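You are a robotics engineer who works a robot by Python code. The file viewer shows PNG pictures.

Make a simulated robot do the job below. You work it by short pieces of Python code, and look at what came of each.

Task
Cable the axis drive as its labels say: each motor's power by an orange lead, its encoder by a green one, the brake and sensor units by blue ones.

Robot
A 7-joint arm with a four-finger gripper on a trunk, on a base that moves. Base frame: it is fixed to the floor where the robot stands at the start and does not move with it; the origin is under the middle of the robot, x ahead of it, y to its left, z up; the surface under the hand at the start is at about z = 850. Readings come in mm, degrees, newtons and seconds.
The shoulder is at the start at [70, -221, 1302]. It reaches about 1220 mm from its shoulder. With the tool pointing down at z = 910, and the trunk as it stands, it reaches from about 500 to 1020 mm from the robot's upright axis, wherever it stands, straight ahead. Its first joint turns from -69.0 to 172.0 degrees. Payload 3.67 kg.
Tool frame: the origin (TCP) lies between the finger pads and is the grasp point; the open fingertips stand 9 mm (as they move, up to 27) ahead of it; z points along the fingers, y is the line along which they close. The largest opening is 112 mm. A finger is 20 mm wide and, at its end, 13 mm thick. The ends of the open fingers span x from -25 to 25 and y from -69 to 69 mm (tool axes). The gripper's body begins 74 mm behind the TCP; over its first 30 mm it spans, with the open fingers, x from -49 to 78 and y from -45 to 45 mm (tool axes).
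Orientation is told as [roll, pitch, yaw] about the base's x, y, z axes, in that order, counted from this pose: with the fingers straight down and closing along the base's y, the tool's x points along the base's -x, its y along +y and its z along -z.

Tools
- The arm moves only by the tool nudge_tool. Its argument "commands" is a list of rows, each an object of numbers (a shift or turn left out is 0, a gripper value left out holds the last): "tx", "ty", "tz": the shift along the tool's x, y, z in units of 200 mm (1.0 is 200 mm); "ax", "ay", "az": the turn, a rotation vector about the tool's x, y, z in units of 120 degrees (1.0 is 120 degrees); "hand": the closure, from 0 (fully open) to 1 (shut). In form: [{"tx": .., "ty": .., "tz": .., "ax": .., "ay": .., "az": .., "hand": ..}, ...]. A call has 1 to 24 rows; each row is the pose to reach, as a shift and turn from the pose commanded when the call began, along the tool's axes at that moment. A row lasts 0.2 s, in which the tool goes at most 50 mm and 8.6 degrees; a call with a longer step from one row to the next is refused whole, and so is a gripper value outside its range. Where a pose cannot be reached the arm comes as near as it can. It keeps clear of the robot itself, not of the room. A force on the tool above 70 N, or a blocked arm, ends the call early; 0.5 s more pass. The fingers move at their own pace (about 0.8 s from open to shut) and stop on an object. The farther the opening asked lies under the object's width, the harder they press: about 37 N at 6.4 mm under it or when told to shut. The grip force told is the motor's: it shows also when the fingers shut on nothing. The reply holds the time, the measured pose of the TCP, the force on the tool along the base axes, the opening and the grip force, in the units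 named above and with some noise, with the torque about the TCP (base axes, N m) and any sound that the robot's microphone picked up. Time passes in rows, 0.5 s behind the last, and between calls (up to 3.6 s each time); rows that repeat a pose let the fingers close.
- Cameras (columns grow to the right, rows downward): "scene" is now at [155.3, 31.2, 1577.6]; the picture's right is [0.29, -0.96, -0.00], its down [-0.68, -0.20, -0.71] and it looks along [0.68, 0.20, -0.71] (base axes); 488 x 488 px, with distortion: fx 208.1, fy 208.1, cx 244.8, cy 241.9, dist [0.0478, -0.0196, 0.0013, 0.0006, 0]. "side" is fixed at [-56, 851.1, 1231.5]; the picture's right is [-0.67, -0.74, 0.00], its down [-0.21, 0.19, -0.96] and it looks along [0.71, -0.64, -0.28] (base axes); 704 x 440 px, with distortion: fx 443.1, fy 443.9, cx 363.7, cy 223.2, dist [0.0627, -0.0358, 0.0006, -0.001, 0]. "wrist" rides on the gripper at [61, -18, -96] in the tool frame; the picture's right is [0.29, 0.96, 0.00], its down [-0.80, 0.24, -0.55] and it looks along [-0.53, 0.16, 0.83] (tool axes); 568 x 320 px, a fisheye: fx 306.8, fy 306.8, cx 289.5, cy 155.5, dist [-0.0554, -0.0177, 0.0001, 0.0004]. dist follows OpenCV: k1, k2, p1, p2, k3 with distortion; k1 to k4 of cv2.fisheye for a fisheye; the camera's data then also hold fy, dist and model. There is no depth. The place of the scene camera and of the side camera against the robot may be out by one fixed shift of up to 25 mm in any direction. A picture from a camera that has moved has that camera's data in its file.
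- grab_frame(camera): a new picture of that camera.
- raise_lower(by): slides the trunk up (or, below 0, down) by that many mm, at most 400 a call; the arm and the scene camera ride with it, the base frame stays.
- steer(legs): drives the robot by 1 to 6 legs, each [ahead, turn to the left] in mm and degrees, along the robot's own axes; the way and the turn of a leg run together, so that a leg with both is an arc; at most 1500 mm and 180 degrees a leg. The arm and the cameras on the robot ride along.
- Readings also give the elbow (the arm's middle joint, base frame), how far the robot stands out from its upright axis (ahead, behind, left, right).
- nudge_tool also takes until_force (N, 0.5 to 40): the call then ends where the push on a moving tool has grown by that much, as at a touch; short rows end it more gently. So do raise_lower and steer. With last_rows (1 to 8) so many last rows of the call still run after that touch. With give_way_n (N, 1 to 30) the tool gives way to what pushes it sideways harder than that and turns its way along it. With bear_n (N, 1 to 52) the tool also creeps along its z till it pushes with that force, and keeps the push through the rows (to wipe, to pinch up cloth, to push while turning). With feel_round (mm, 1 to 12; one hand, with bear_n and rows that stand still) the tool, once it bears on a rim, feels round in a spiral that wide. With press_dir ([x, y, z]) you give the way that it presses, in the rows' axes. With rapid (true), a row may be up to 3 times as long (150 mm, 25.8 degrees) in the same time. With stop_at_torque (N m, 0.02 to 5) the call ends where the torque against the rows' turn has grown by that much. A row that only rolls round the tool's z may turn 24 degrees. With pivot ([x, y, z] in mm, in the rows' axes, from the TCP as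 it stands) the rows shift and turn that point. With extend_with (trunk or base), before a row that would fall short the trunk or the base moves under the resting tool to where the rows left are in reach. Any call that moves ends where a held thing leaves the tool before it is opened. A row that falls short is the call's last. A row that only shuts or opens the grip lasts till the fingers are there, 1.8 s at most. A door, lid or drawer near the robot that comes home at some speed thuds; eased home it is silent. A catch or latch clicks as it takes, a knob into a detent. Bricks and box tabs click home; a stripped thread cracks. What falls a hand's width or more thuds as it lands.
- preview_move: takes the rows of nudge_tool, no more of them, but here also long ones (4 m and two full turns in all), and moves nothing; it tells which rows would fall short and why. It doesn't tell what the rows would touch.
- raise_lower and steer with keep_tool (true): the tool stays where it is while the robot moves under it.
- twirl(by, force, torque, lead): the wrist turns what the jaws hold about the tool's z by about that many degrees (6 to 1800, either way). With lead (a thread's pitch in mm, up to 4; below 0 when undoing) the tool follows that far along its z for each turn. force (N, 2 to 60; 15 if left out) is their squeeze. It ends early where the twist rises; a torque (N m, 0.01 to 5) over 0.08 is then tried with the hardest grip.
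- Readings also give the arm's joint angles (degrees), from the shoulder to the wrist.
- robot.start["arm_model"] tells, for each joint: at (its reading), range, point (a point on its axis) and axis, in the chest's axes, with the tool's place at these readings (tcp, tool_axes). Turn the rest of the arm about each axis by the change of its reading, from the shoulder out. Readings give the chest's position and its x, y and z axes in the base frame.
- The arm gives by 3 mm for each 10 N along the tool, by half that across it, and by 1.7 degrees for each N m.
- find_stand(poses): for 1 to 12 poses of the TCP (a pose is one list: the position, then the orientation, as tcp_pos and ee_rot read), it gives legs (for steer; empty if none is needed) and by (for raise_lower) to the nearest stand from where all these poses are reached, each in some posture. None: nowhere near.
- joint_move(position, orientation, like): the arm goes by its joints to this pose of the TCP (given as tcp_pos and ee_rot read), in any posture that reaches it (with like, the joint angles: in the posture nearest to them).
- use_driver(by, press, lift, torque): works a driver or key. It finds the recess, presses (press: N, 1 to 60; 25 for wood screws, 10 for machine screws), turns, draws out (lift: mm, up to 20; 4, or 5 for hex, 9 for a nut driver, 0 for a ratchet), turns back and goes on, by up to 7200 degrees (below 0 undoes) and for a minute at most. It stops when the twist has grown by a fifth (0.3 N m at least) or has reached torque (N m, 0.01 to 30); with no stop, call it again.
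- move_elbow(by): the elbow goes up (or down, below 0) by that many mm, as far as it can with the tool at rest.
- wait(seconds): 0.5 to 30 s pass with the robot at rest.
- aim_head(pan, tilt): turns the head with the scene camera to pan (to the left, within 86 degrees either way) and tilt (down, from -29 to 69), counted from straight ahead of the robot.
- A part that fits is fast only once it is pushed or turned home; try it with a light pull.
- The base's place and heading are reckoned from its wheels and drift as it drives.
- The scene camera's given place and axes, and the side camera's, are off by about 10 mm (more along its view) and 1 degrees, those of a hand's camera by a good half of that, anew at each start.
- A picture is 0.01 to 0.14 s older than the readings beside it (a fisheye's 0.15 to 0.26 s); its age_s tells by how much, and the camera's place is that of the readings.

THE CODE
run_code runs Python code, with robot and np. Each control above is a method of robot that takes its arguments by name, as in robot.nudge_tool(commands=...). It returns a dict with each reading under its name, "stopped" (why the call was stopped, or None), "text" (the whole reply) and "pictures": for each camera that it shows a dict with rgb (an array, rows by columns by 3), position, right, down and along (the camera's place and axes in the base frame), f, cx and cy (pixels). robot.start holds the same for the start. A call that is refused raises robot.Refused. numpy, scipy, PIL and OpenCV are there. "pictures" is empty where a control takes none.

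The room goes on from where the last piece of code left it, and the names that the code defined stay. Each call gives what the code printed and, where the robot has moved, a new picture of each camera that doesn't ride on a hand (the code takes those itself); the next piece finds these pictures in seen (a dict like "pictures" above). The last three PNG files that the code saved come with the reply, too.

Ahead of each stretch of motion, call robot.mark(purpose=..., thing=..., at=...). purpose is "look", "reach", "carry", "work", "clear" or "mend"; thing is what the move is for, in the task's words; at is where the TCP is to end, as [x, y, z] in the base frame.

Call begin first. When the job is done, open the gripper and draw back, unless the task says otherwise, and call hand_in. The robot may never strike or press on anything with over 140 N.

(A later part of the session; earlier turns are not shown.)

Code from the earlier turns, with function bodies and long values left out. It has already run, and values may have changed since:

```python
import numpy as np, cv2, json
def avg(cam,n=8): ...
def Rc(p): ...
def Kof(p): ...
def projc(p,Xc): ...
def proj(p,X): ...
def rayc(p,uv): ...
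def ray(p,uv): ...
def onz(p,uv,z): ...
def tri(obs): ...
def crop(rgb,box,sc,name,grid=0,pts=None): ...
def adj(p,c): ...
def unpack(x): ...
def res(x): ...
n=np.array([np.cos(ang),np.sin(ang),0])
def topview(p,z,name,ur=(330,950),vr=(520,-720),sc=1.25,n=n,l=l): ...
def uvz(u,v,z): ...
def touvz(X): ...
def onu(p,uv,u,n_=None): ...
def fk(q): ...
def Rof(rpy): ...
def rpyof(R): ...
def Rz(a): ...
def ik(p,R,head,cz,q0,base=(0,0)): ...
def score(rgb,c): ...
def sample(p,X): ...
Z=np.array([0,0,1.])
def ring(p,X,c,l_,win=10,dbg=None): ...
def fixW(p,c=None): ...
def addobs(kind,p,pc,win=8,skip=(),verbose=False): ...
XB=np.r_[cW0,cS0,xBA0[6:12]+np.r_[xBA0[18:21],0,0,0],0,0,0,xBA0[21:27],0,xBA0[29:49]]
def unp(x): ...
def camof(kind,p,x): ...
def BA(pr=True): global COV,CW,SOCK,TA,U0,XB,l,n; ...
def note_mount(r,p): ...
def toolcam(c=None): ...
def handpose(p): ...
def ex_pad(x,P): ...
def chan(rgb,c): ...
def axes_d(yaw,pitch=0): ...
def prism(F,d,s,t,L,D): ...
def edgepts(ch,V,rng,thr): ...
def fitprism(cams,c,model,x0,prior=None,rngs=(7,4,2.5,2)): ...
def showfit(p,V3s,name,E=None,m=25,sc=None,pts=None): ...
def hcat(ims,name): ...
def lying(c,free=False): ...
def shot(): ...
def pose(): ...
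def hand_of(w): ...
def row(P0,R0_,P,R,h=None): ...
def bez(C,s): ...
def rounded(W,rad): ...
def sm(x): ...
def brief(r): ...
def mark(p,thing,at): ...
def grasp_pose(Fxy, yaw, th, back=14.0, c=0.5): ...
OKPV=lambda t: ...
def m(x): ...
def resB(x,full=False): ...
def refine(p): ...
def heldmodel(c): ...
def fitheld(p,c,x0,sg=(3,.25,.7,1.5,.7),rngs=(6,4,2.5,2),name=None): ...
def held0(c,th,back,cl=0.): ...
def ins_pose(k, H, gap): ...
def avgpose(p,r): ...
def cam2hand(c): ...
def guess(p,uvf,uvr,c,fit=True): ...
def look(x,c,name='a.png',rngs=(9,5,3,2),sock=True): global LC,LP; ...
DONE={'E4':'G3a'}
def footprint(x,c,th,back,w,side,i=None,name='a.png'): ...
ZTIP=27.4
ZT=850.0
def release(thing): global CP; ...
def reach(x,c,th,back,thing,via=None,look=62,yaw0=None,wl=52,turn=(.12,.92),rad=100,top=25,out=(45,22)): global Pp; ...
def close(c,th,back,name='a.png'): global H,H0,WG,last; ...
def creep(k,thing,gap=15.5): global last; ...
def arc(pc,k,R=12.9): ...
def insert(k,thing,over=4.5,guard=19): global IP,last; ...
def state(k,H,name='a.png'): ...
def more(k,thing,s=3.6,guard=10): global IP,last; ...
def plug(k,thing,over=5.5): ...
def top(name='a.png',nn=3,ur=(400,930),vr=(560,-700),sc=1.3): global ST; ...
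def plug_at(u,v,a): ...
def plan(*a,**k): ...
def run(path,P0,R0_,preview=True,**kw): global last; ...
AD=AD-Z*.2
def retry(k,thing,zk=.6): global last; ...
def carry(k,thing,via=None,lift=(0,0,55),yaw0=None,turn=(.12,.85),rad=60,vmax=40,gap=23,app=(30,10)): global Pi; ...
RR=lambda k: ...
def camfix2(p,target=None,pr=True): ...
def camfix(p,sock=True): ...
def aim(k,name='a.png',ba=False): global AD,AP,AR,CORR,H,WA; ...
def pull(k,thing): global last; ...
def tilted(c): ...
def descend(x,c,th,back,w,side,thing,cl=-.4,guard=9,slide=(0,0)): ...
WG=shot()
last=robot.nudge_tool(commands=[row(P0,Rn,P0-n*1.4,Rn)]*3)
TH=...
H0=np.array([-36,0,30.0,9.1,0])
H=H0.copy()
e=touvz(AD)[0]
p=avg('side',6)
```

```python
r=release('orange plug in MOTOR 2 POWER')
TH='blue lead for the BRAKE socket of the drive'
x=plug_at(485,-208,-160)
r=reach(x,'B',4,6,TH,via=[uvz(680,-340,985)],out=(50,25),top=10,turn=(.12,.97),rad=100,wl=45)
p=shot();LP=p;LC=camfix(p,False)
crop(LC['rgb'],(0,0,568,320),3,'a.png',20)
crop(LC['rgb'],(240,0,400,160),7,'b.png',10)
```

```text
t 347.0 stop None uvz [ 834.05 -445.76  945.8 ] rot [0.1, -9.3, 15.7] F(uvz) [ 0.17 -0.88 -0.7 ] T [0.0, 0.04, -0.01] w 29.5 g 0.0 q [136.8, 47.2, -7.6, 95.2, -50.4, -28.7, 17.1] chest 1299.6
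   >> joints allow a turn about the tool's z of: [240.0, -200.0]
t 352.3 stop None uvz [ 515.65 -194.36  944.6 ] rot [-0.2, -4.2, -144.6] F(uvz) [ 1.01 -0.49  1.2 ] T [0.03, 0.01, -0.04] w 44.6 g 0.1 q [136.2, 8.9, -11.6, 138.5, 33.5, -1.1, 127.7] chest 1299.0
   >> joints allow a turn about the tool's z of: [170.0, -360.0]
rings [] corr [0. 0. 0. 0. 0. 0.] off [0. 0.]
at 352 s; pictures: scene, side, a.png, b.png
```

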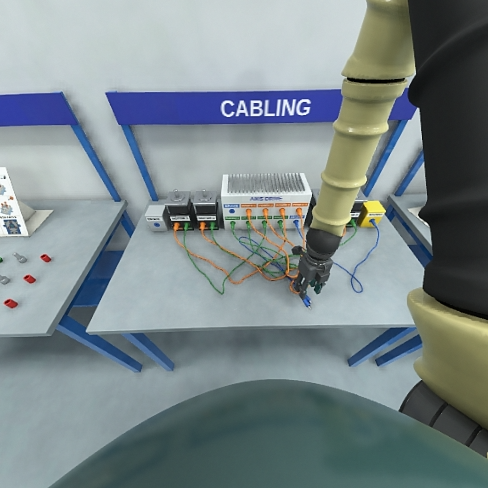

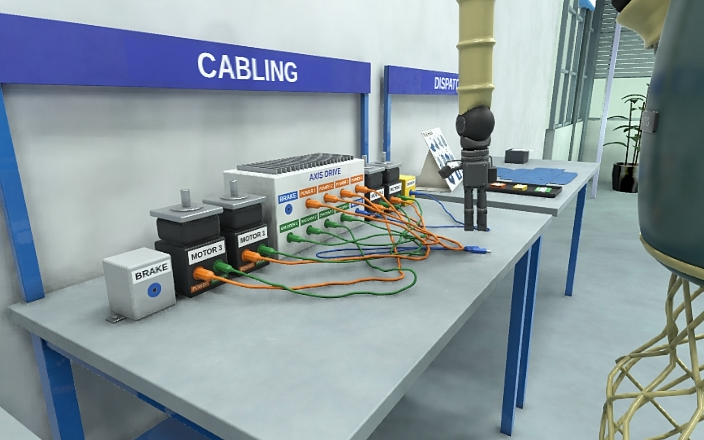

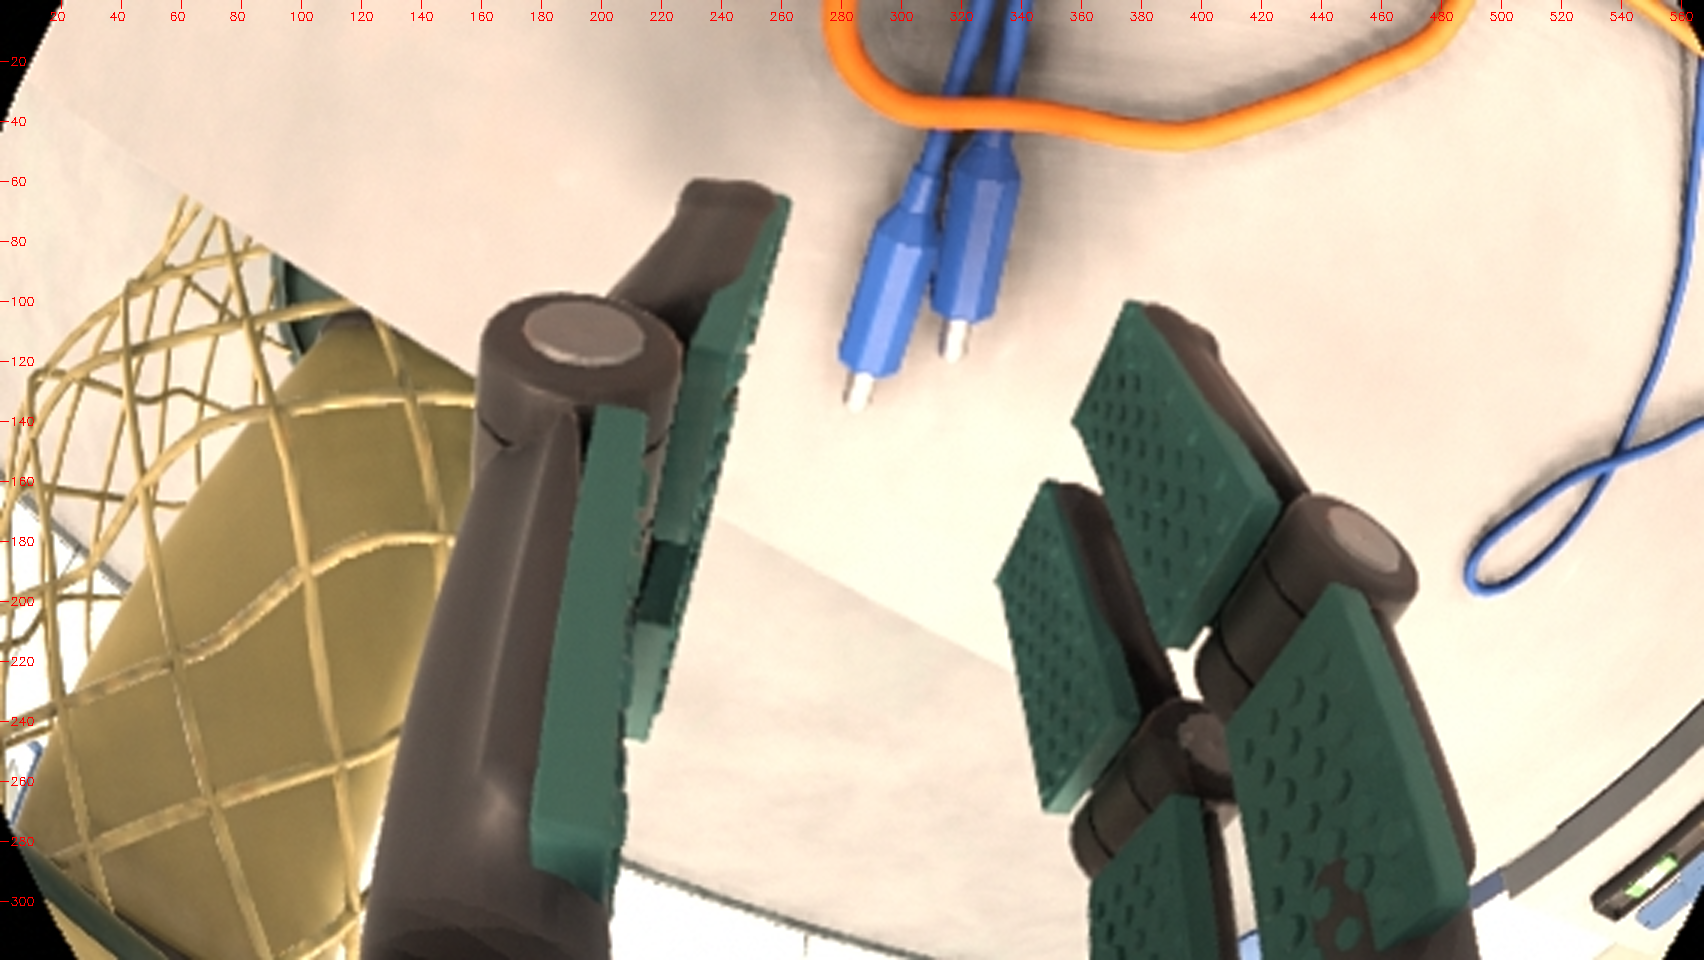

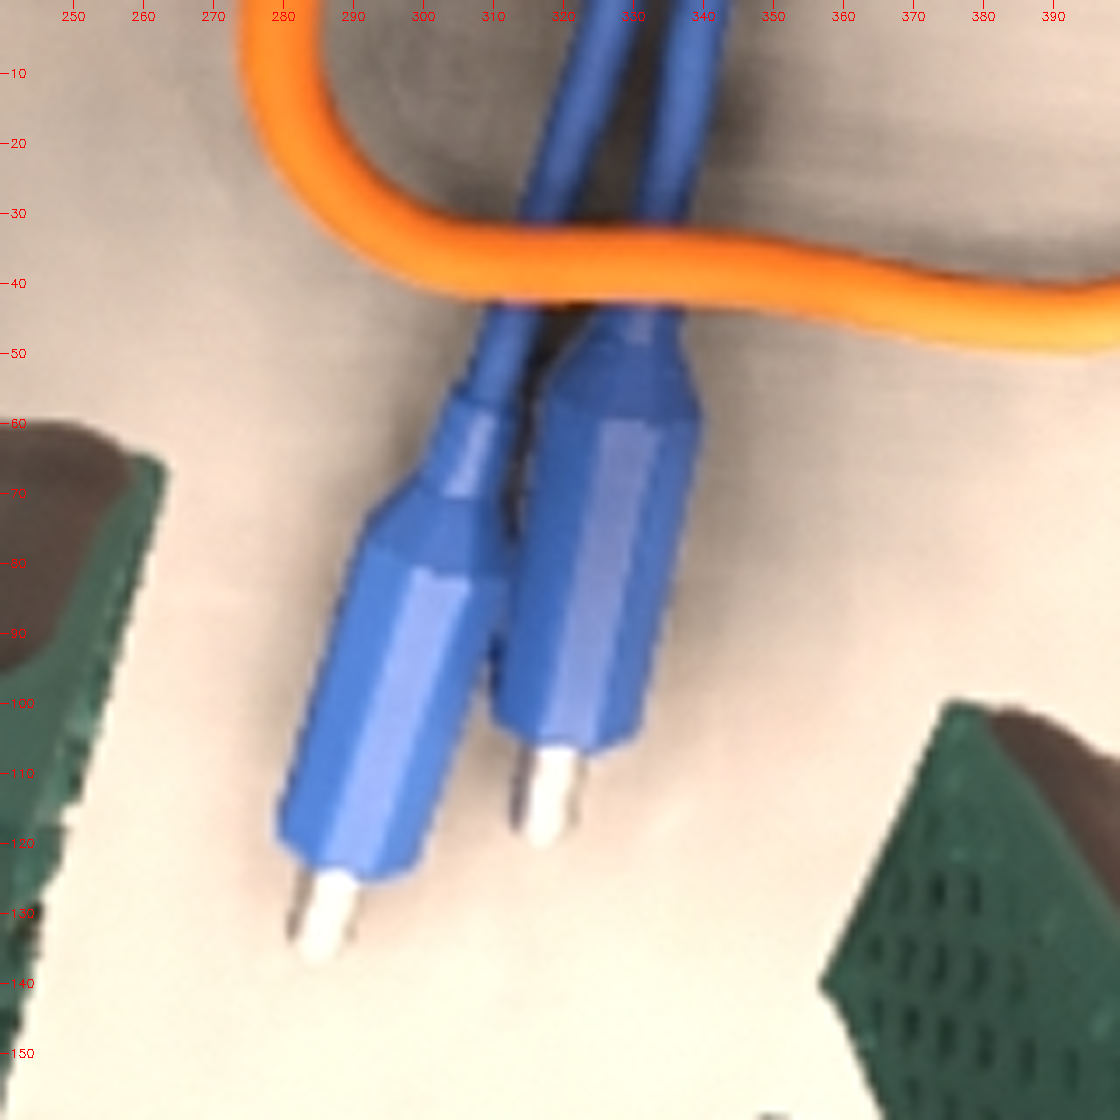

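```python
xb=guess(LC,(289,120),(301,78),'B');xa=guess(LC,(319,101),(328,57),'B')
d,s,t=axes_d(xb[2]);print('s dir uv',touvz(s)[0],'d',touvz(d)[0])
e=np.r_[xa[:2]-xb[:2],0];print('a rel b: back',-e@d,'lat',e@s,'ang',xa[2]-xb[2])
def rel(uv,h):
    X=onz(LC,[uv],ZT+h)[0];e=X-np.r_[xb[:2],X[2]];return round(-e@d,1),round(e@s,1)
print('pin tip a',rel((316.5,119),7),'pin tip b',rel((284.5,135),7))
for uv in [(279,5),(283,22),(295,35),(310,38),(330,38),(360,42),(390,45),(440,31)]: print(uv,rel(uv,12))
print('cables',rel((327,2),4),rel((339,2),4))
footprint(xb,'B',4,6,22,0)
```

```text
guess [ 486.43 -206.33] -158.71725753362787 73 65
guess [ 507.8  -213.72] -151.0894386077096 75 60
s dir uv [ 0.36 -0.93  0.  ] d [-0.93 -0.36  0.  ]
a rel b: back 17.228507472219487 lat 14.643462947669166 ang 7.6278189259182625
pin tip a (np.float64(5.4), np.float64(16.3)) pin tip b (np.float64(-11.7), np.float64(0.2))
(279, 5) (np.float64(69.0), np.float64(-23.9))
(283, 22) (np.float64(60.4), np.float64(-19.4))
(295, 35) (np.float64(54.9), np.float64(-11.4))
(310, 38) (np.float64(55.5), np.float64(-3.4))
(330, 38) (np.float64(58.7), np.float64(6.8))
(360, 42) (np.float64(61.8), np.float64(23.1))
(390, 45) (np.float64(66.1), np.float64(39.8))
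(440, 31) (np.float64(86.3), np.float64(65.4))
cables (np.float64(76.7), np.float64(0.3)) (np.float64(78.8), np.float64(6.5))
at 352 s; pictures: a.png
```

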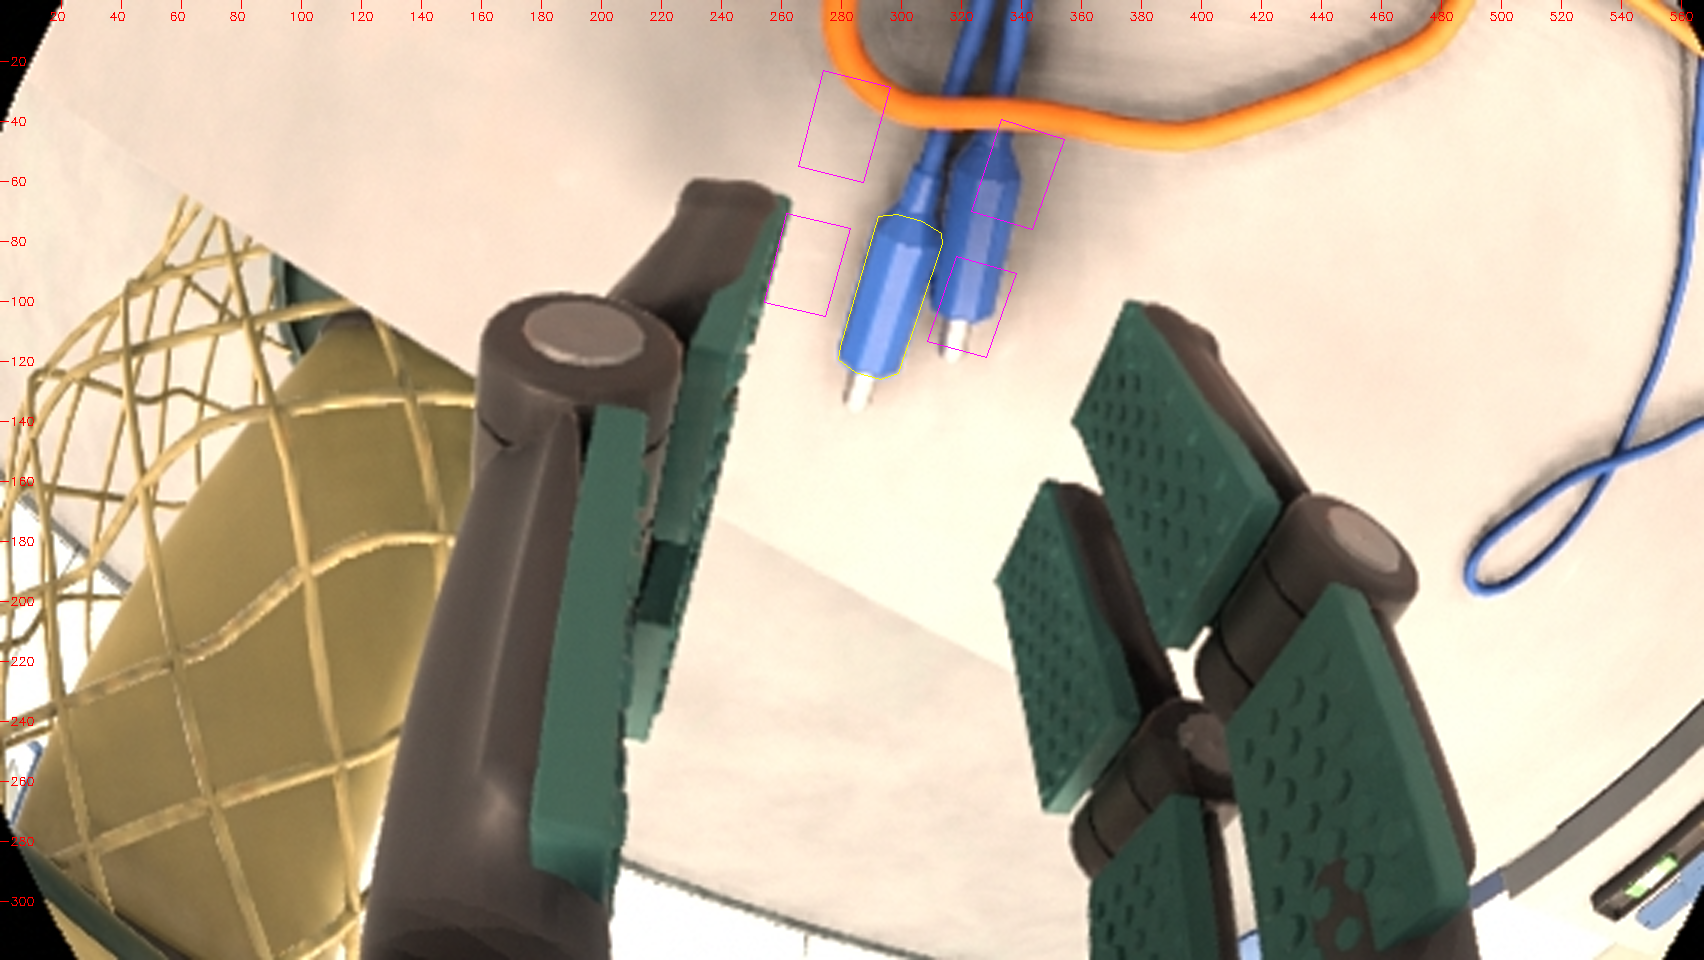

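```python
thp=12;bkp=10-50*np.cos(np.radians(thp))
P0,Rn=cam2hand(LC)
Pa,Ra=grasp_pose(xb[:2],xb[2],thp,back=bkp-9,c=1.3);Pb,Rb=grasp_pose(xb[:2],xb[2],thp,back=bkp,c=0)
xn=np.r_[xb[:2]+(d*8-s*45)[:2],xb[2]-18]
Pc,Rc_=grasp_pose(xn[:2],xn[2],thp,back=bkp,c=0);Pd,Rd=grasp_pose(xn[:2],xn[2],4,back=6,c=0)
print(touvz(np.array([Pa,Pb,Pc,Pd])))
rows=[row(P0,Rn,Pa+Z*26,Ra),row(P0,Rn,Pa,Ra),row(P0,Rn,Pb,Rb),row(P0,Rn,Pc+Z*2,Rc_),row(P0,Rn,Pd,Rd),row(P0,Rn,Pd+Z*50+n*10,Rd),row(P0,Rn,Pd+Z*100+n*60,Rd)]
print(robot.preview_move(commands=rows)['text'])
```

```text
[[ 469.89 -212.78  883.3 ]
 [ 478.27 -209.51  882.  ]
 [ 453.9  -167.81  882.  ]
 [ 495.44 -165.42  879.08]]
every row is in reach
at 352 s; pictures: scene, side
```

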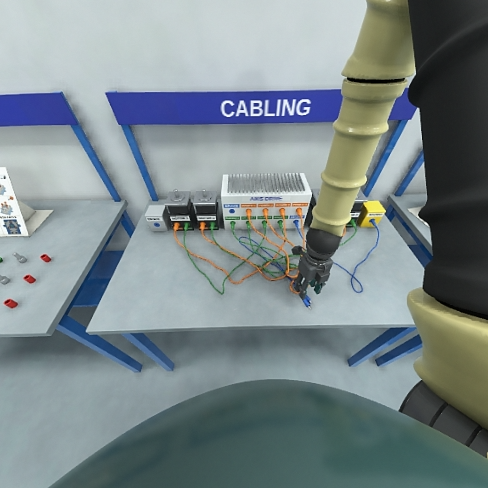

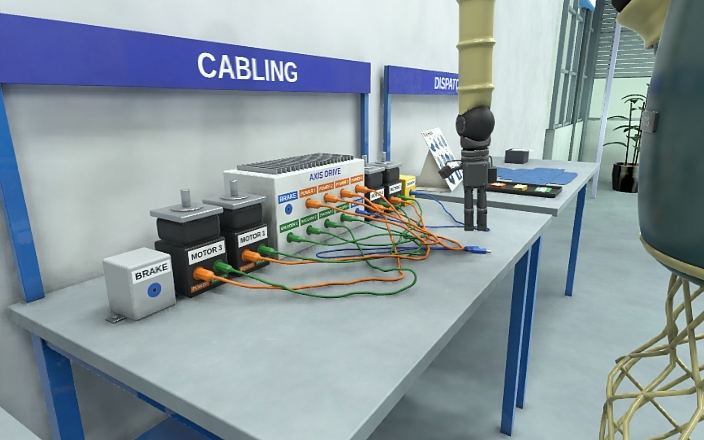

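```python
r=descend(xb,'B',thp,bkp,21,0,TH,cl=0.,slide=(10,0))
p=shot();crop(p['rgb'],(0,0,568,320),3,'a.png',20)
C1=camfix(p,False)
print(touvz(cam2hand(C1)[0]))
```

```text
t 357.1 stop None uvz [ 479.79 -209.8   883.4 ] rot [0.3, -12.0, -143.4] F(uvz) [-0.18 -0.26  0.3 ] T [-0.02, -0.01, -0.01] w 21.3 g 0.1 q [126.4, 7.6, -11.7, 136.3, 34.6, -1.4, 126.4] chest 1299.0
   >> joints allow a turn about the tool's z of: [170.0, -360.0]
z err 1.4009634694497208
rings [] corr [0. 0. 0. 0. 0. 0.] off [0. 0.]
[[ 478.88 -210.46  883.15]]
at 357 s; pictures: scene, side, a.png
```

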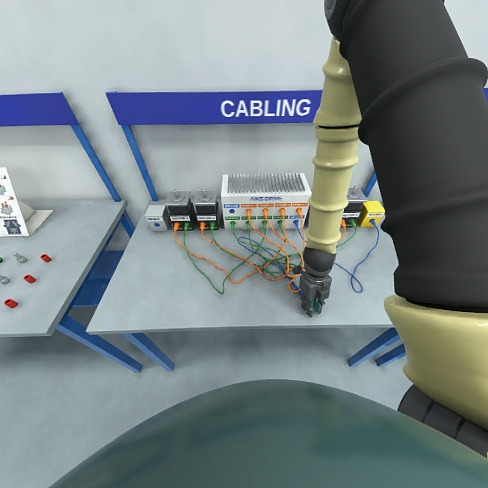

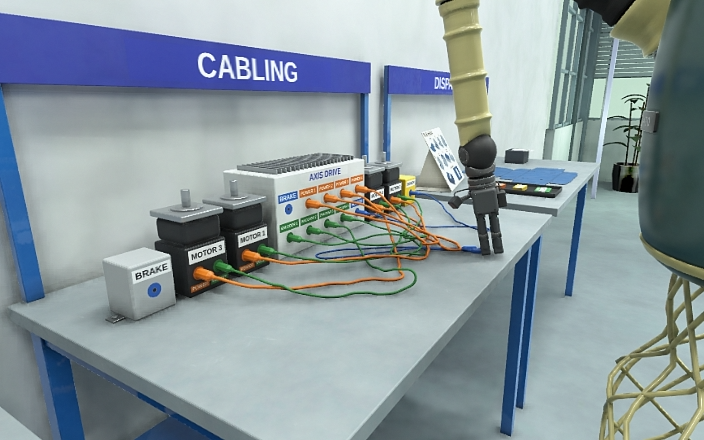

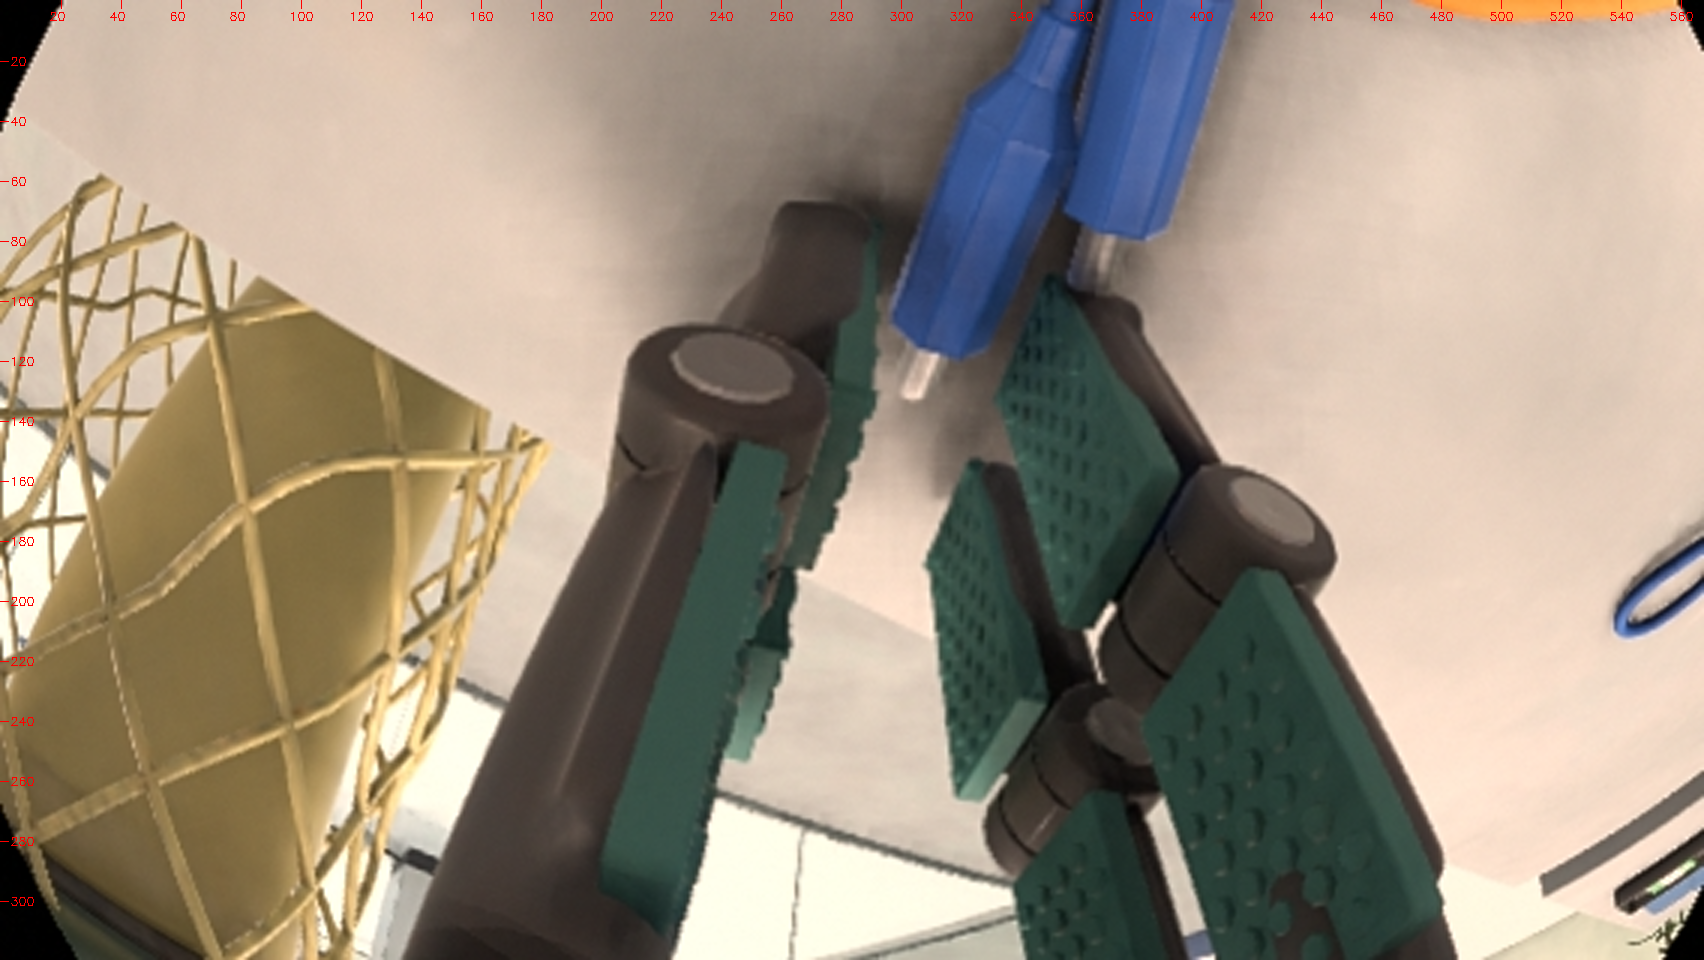

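```python
P0,Rn=avgpose(shot(),last)
dP=Pc-Pb;e0=rpyof(Rn)
path=[(P0,Rn,hand_of(8))]
for f in (.08,.28,.55,.8,.95,1):
    path.append((P0+dP*f+Z*(1.2*np.sin(np.pi*f)-.6*f),Rof(e0+np.array([0,0,-18*f])),hand_of(8)))
path.append((path[-1][0],path[-1][1],hand_of(8)))
path.append((path[-1][0],path[-1][1],hand_of(23)))
mark('carry',TH+', drawn clear of its twin plug',path[-1][0])
r=run(path,P0,Rn)
p=shot();LP=p;LC=camfix(p,False);crop(p['rgb'],(0,0,568,320),3,'a.png',20)
_=top('b.png',nn=4,ur=(420,720),vr=(-20,-330),sc=3)
```

```text
t 359.7 stop None uvz [ 455.79 -169.27  882.9 ] rot [0.1, -12.0, -161.4] F(uvz) [0.69 0.22 1.  ] T [0.0, -0.01, 0.0] w 22.9 g 0.0 q [126.4, 9.7, -6.5, 138.3, 45.4, 0.6, 135.7] chest 1299.0
   >> mean force: [0.0, 0.11, 0.25]
   >> joints allow a turn about the tool's z of: [150.0, -360.0]
rings [] corr [0. 0. 0. 0. 0. 0.] off [0. 0.]
at 360 s; pictures: scene, side, a.png, b.png
```

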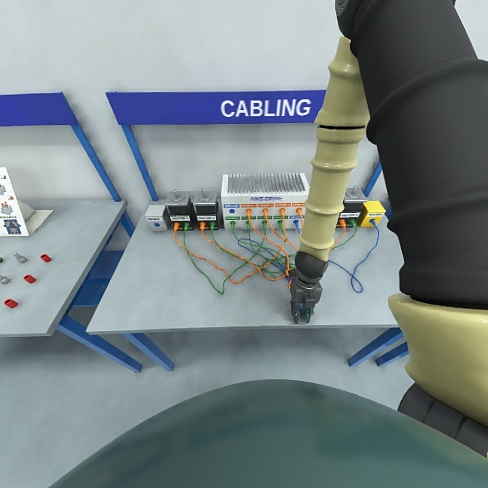

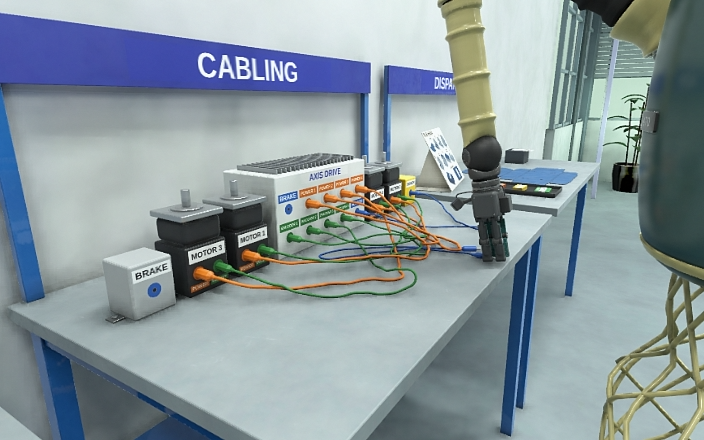

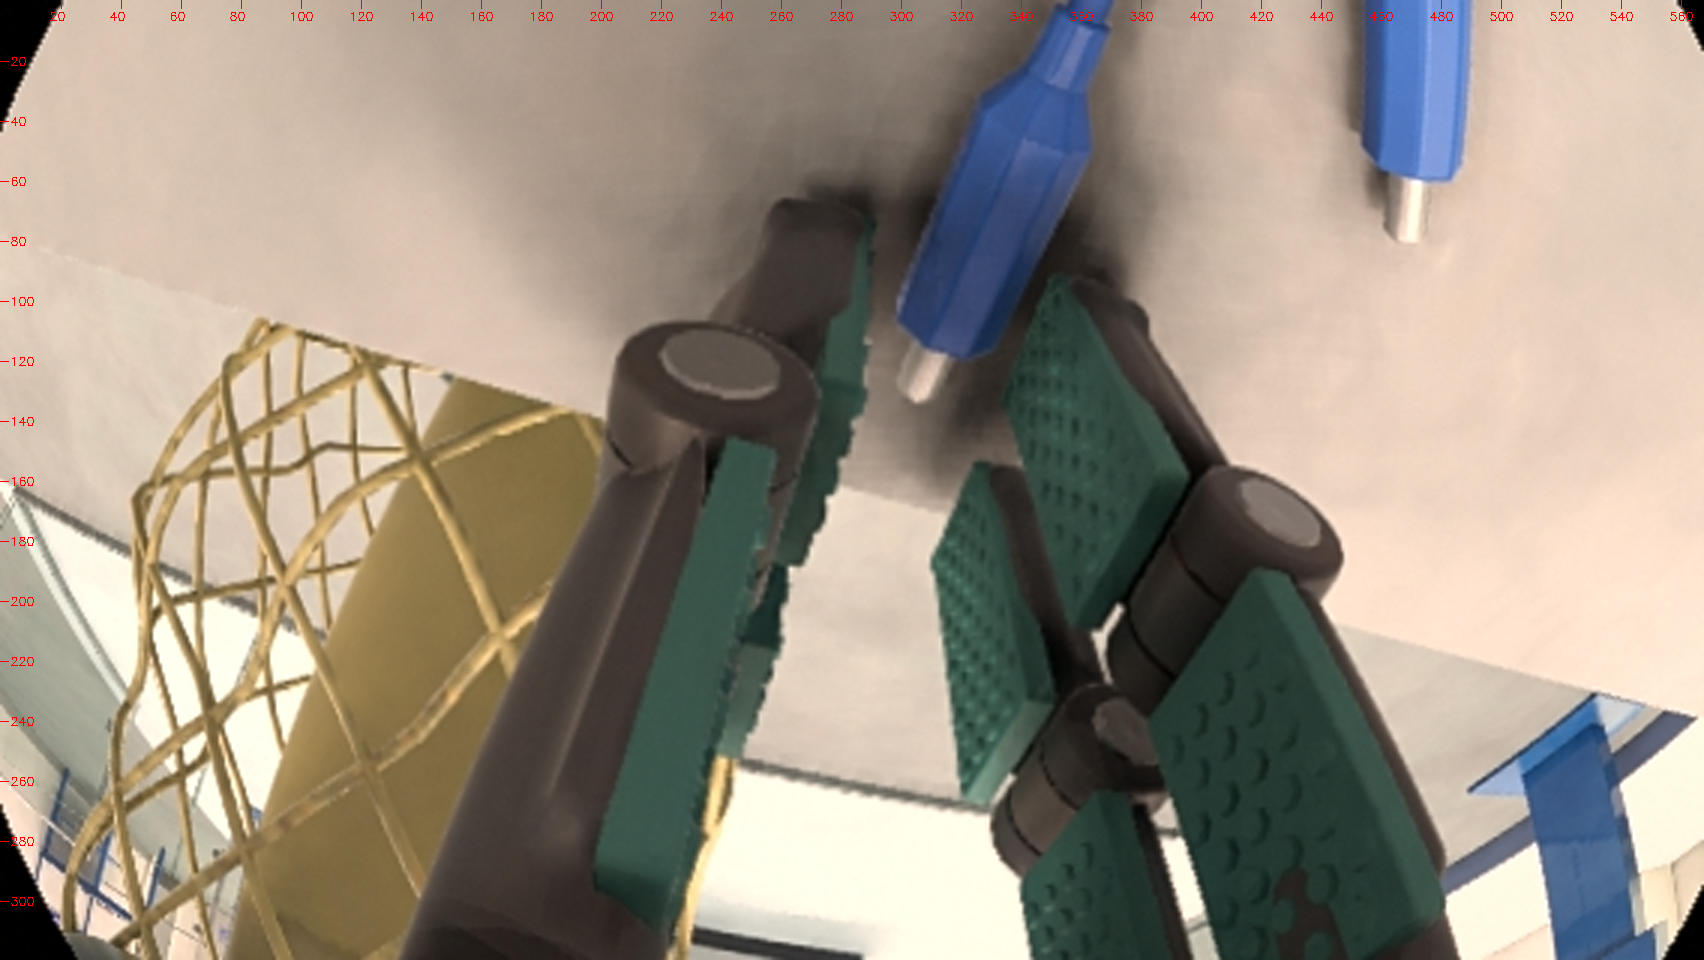

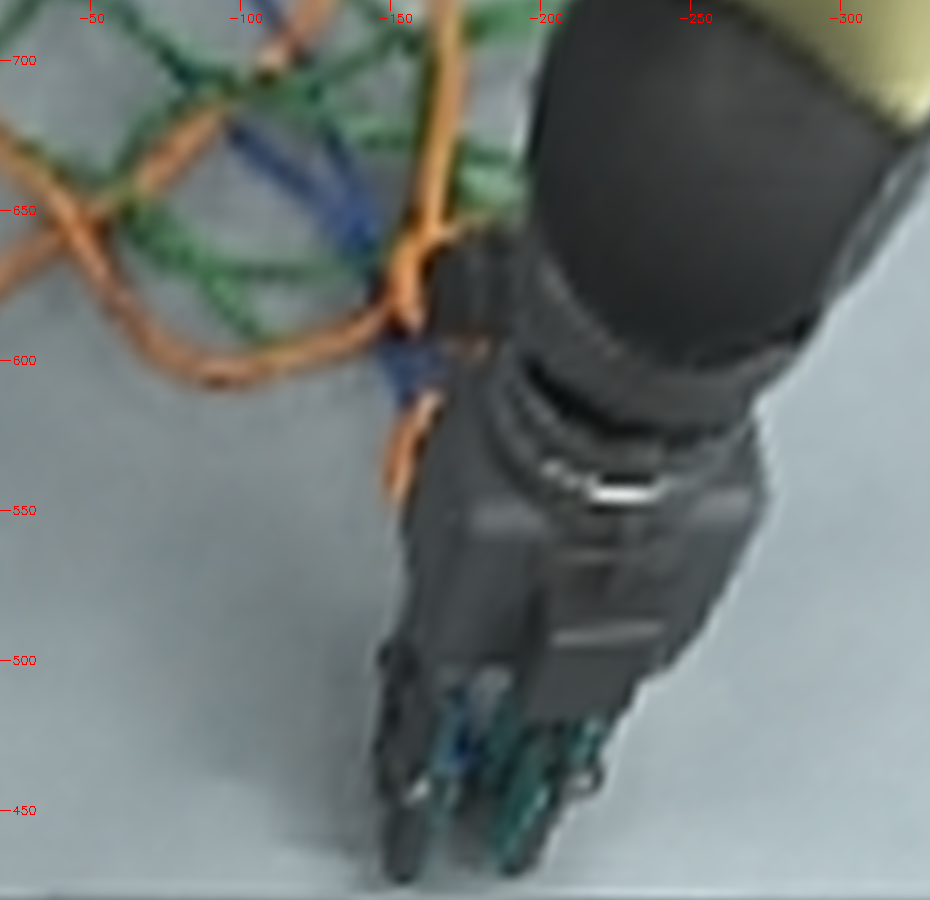

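```python
xb=guess(LC,(315,111),(344,45),'B');xa=guess(LC,(470,55),(473,0),'B')
d,s,t=axes_d(xb[2]);e=np.r_[xa[:2]-xb[:2],0];print('a rel b: back',-e@d,'lat',e@s,'ang',xa[2]-xb[2])
da=axes_d(xa[2])[0]
for L in (0,25,44): print(L,-(e-da*L)@d,(e-da*L)@s)
P0,Rn=cam2hand(LC);print(touvz(P0),rpyof(Rn),xb[2])
footprint(xb,'B',4,6,21,0)
```

```text
guess [ 465.25 -169.5 ] -177.6740670223619 140 132
guess [ 513.33 -212.71] -150.4618582539299 93 92
a rel b: back 46.28797874573383 lat 45.128171598674705 ang 27.212208768431992
0 46.28797874573383 45.128171598674705
25 68.52095257593895 33.69598568934775
44 85.41801268689485 25.007524398259275
[[ 455.38 -169.66  882.46]] [   0.14  -12.06 -161.41] -162.1024517616172
at 360 s; pictures: a.png
```

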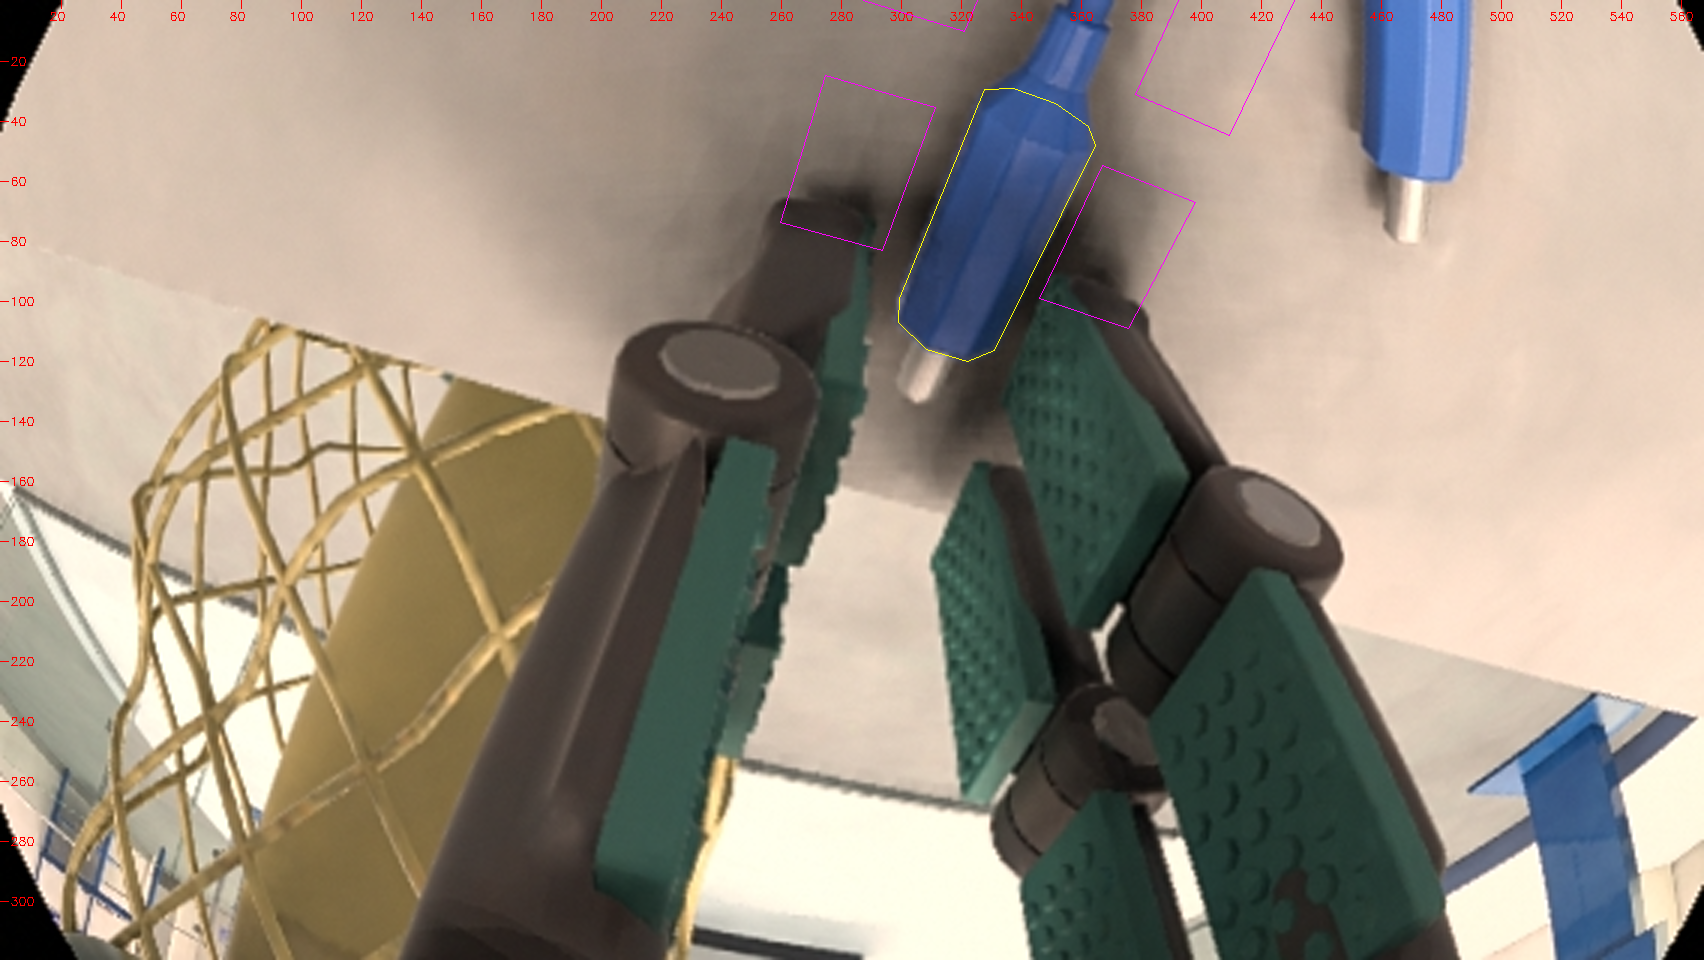

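```python
P0,Rn=cam2hand(LC);e0=rpyof(Rn);path=[]
rc0=P0+Rn@[25,0,ZTIP];Pg,Rg=grasp_pose(xb[:2],xb[2],4,back=6,c=-.6);rc1=Pg+Rg@[25,0,ZTIP];e1=np.array([0,-4,xb[2]])
for f in np.linspace(0,1,11)[1:]:
    R_=Rof(e0+(e1-e0)*f);rc=rc0+(rc1-rc0)*f;rc[2]=ZT+(1.0 if f<.95 else -.6)
    path.append((rc-R_@[25,0,ZTIP],R_,None))
mark('reach',TH,Pg);r=run(path,P0,Rn,until_force=9);print('z err',r['tcp_pos'][2]-Pg[2])
if not r['stopped']: print(close('B',4,6,'b.png'));print(touvz(avgpose(WG,last)[0]),touvz(Pg))
```

```text
t 362.1 stop stopped in row 9: the force on the tool changed by as much as was asked; the commanded pose now lies on the row's line, as far along as the tool got uvz [ 484.8  -168.73  879.6 ] rot [-0.2, -5.8, -161.8] F(uvz) [ 0.09 -0.44  1.1 ] T [-0.02, -0.02, 0.03] w 22.9 g 0.0 q [127.3, 13.8, -4.9, 137.7, 37.5, 7.2, 142.3] chest 1300.2
   >> joints allow a turn about the tool's z of: [80.0, -360.0]
   >> stopped in row 9: the force on the tool changed by as much as was asked; the commanded pose now lies on the row's line, as far along as the tool got
z err 1.1228331792776771
at 362 s; pictures: scene, side
```

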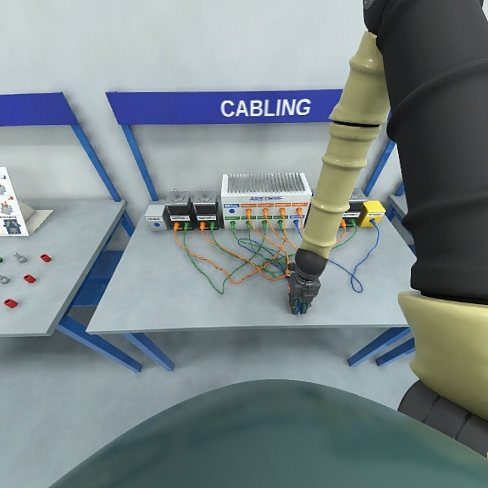

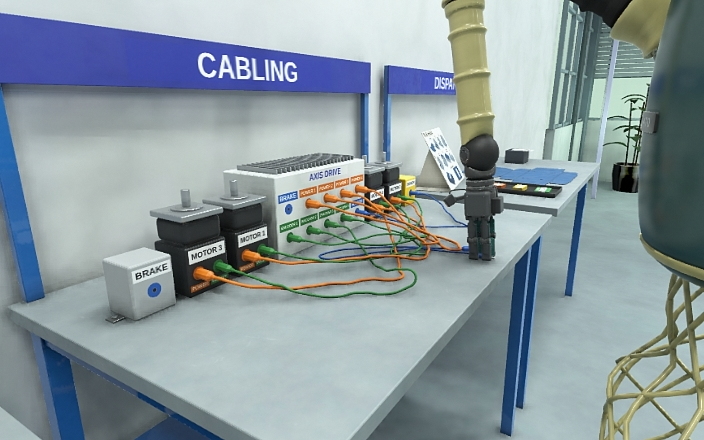

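```python
p=shot();LP=p;LC=camfix(p,False)
P0,Rn=cam2hand(LC);print(touvz(P0),rpyof(Rn),'rear corner',touvz(P0+Rn@[25,0,ZTIP]))
x2,i=fitprism([LC],'B',lying('B'),xb,rngs=(6,4,2.5,2));print(x2-xb,i['n'],i['inl'])
footprint(x2,'B',4,6,22,0)
```

```text
rings [] corr [0. 0. 0. 0. 0. 0.] off [0. 0.]
[[ 485.14 -168.39  879.37]] [  -0.12   -5.83 -161.77] rear corner [[ 507.2  -167.31  849.57]]
[-0.21  0.03  0.56] 117 85
at 362 s; pictures: a.png
```

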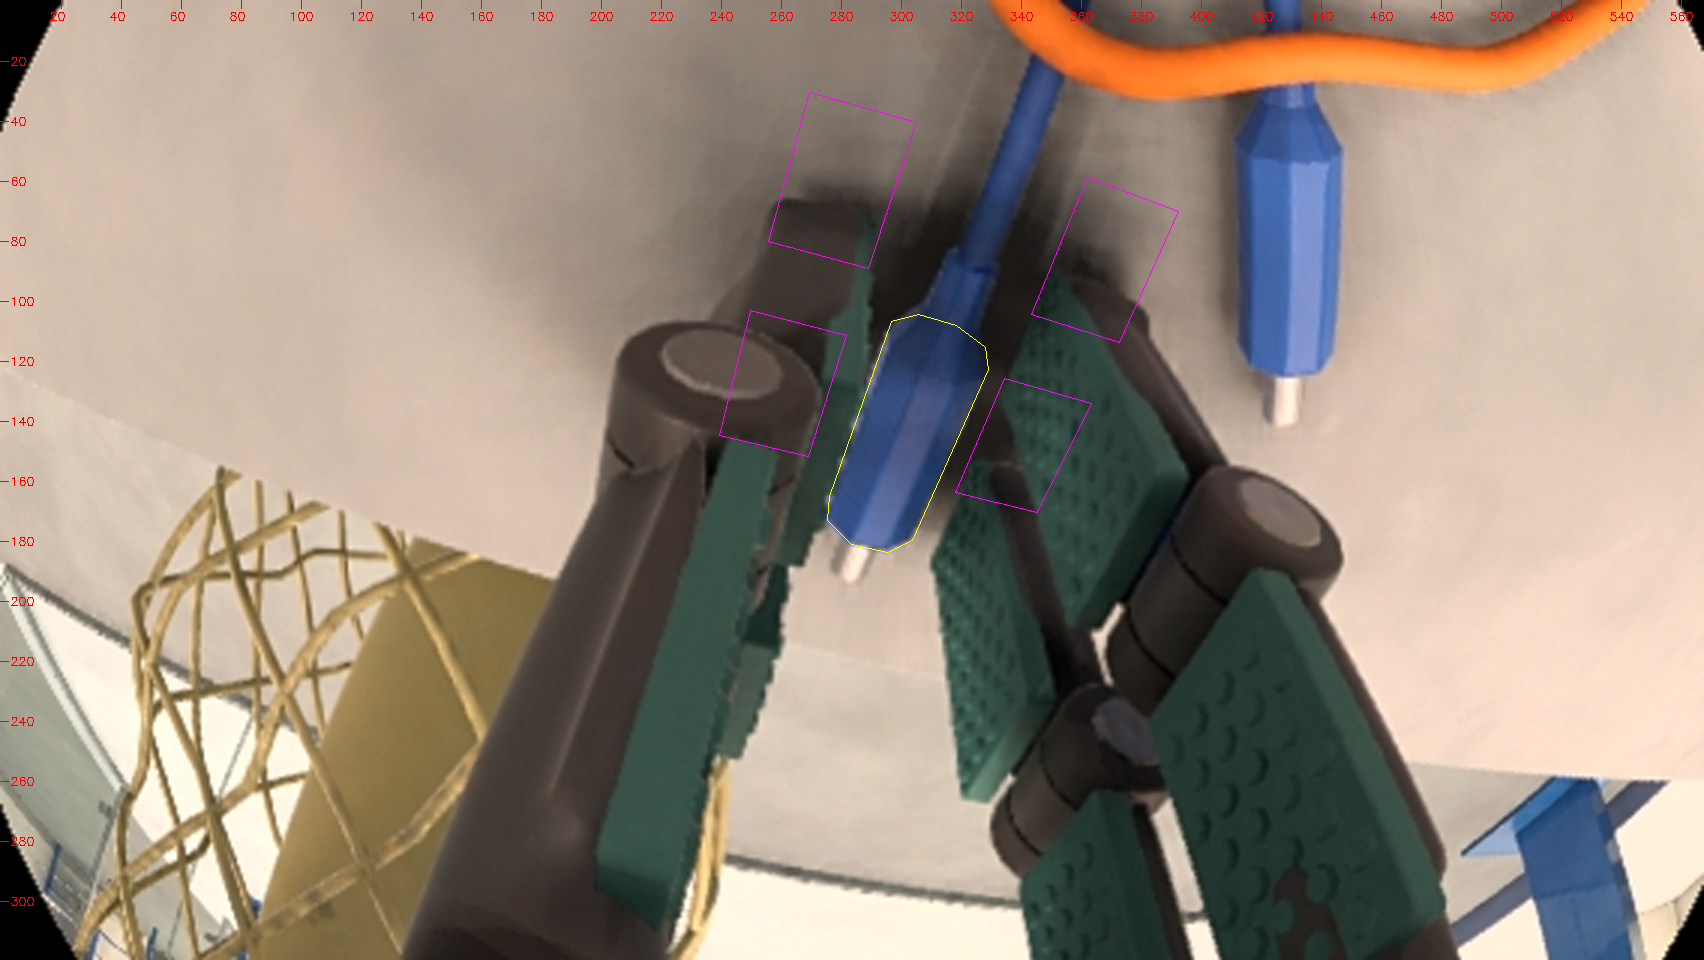

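```python
e0=rpyof(Rn);path=[]
rc0=P0+Rn@[25,0,ZTIP];Pg,Rg=grasp_pose(x2[:2],x2[2],4,back=6,c=0);rc1=Pg+Rg@[25,0,ZTIP];e1=np.array([0,-4,x2[2]])
for f,zz in ((.1,1.8),(.45,2.2),(.8,2.),(1,1.),(1,.1)):
    R_=Rof(e0+(e1-e0)*f);rc=rc0+(rc1-rc0)*f;rc[2]=ZT+zz
    path.append((rc-R_@[25,0,ZTIP],R_,None))
mark('reach',TH,Pg);r=run(path,P0,Rn,until_force=9);print('z err',r['tcp_pos'][2]-Pg[2])
if not r['stopped']:
    print(close('B',4,6,'b.png'));print(touvz(avgpose(WG,last)[0]),touvz(Pg))
    print(fitheld(WG,'B',H,sg=(4,.05,5,.8,.35))[:3])
```

```text
t 363.6 stop None uvz [ 498.98 -168.12  880.3 ] rot [-0.1, -4.0, -161.3] F(uvz) [-0.24 -0.87 -0.2 ] T [0.01, 0.0, 0.0] w 23.1 g 0.1 q [127.5, 14.3, -4.6, 137.1, 37.2, 8.4, 141.7] chest 1300.2
   >> joints allow a turn about the tool's z of: [80.0, -360.0]
z err 1.2228331792775862
t 364.1 stop None uvz [ 499.29 -168.52  879.9 ] rot [-0.2, -4.0, -161.3] F(uvz) [ 0.6  -0.06 -0.7 ] T [-0.01, 0.03, 0.02] w 13.3 g 36.7 q [127.5, 14.4, -4.6, 137.0, 37.2, 8.4, 141.7] chest 1300.2
   >> mean force: [0.35, -0.08, -0.12]
   >> joints allow a turn about the tool's z of: [80.0, -360.0]
held [-31.81  -0.17  25.2    4.02   0.01] expected [-31.19   0.    24.96   4.     0.  ] 18 18
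True
[[ 498.84 -168.77  879.09]] [[ 497.86 -167.76  879.08]]
(array([-31.91,  -0.17,  25.3 ,   4.04,  -0.01]), 18, 18)
at 364 s; pictures: scene, side, b.png
```

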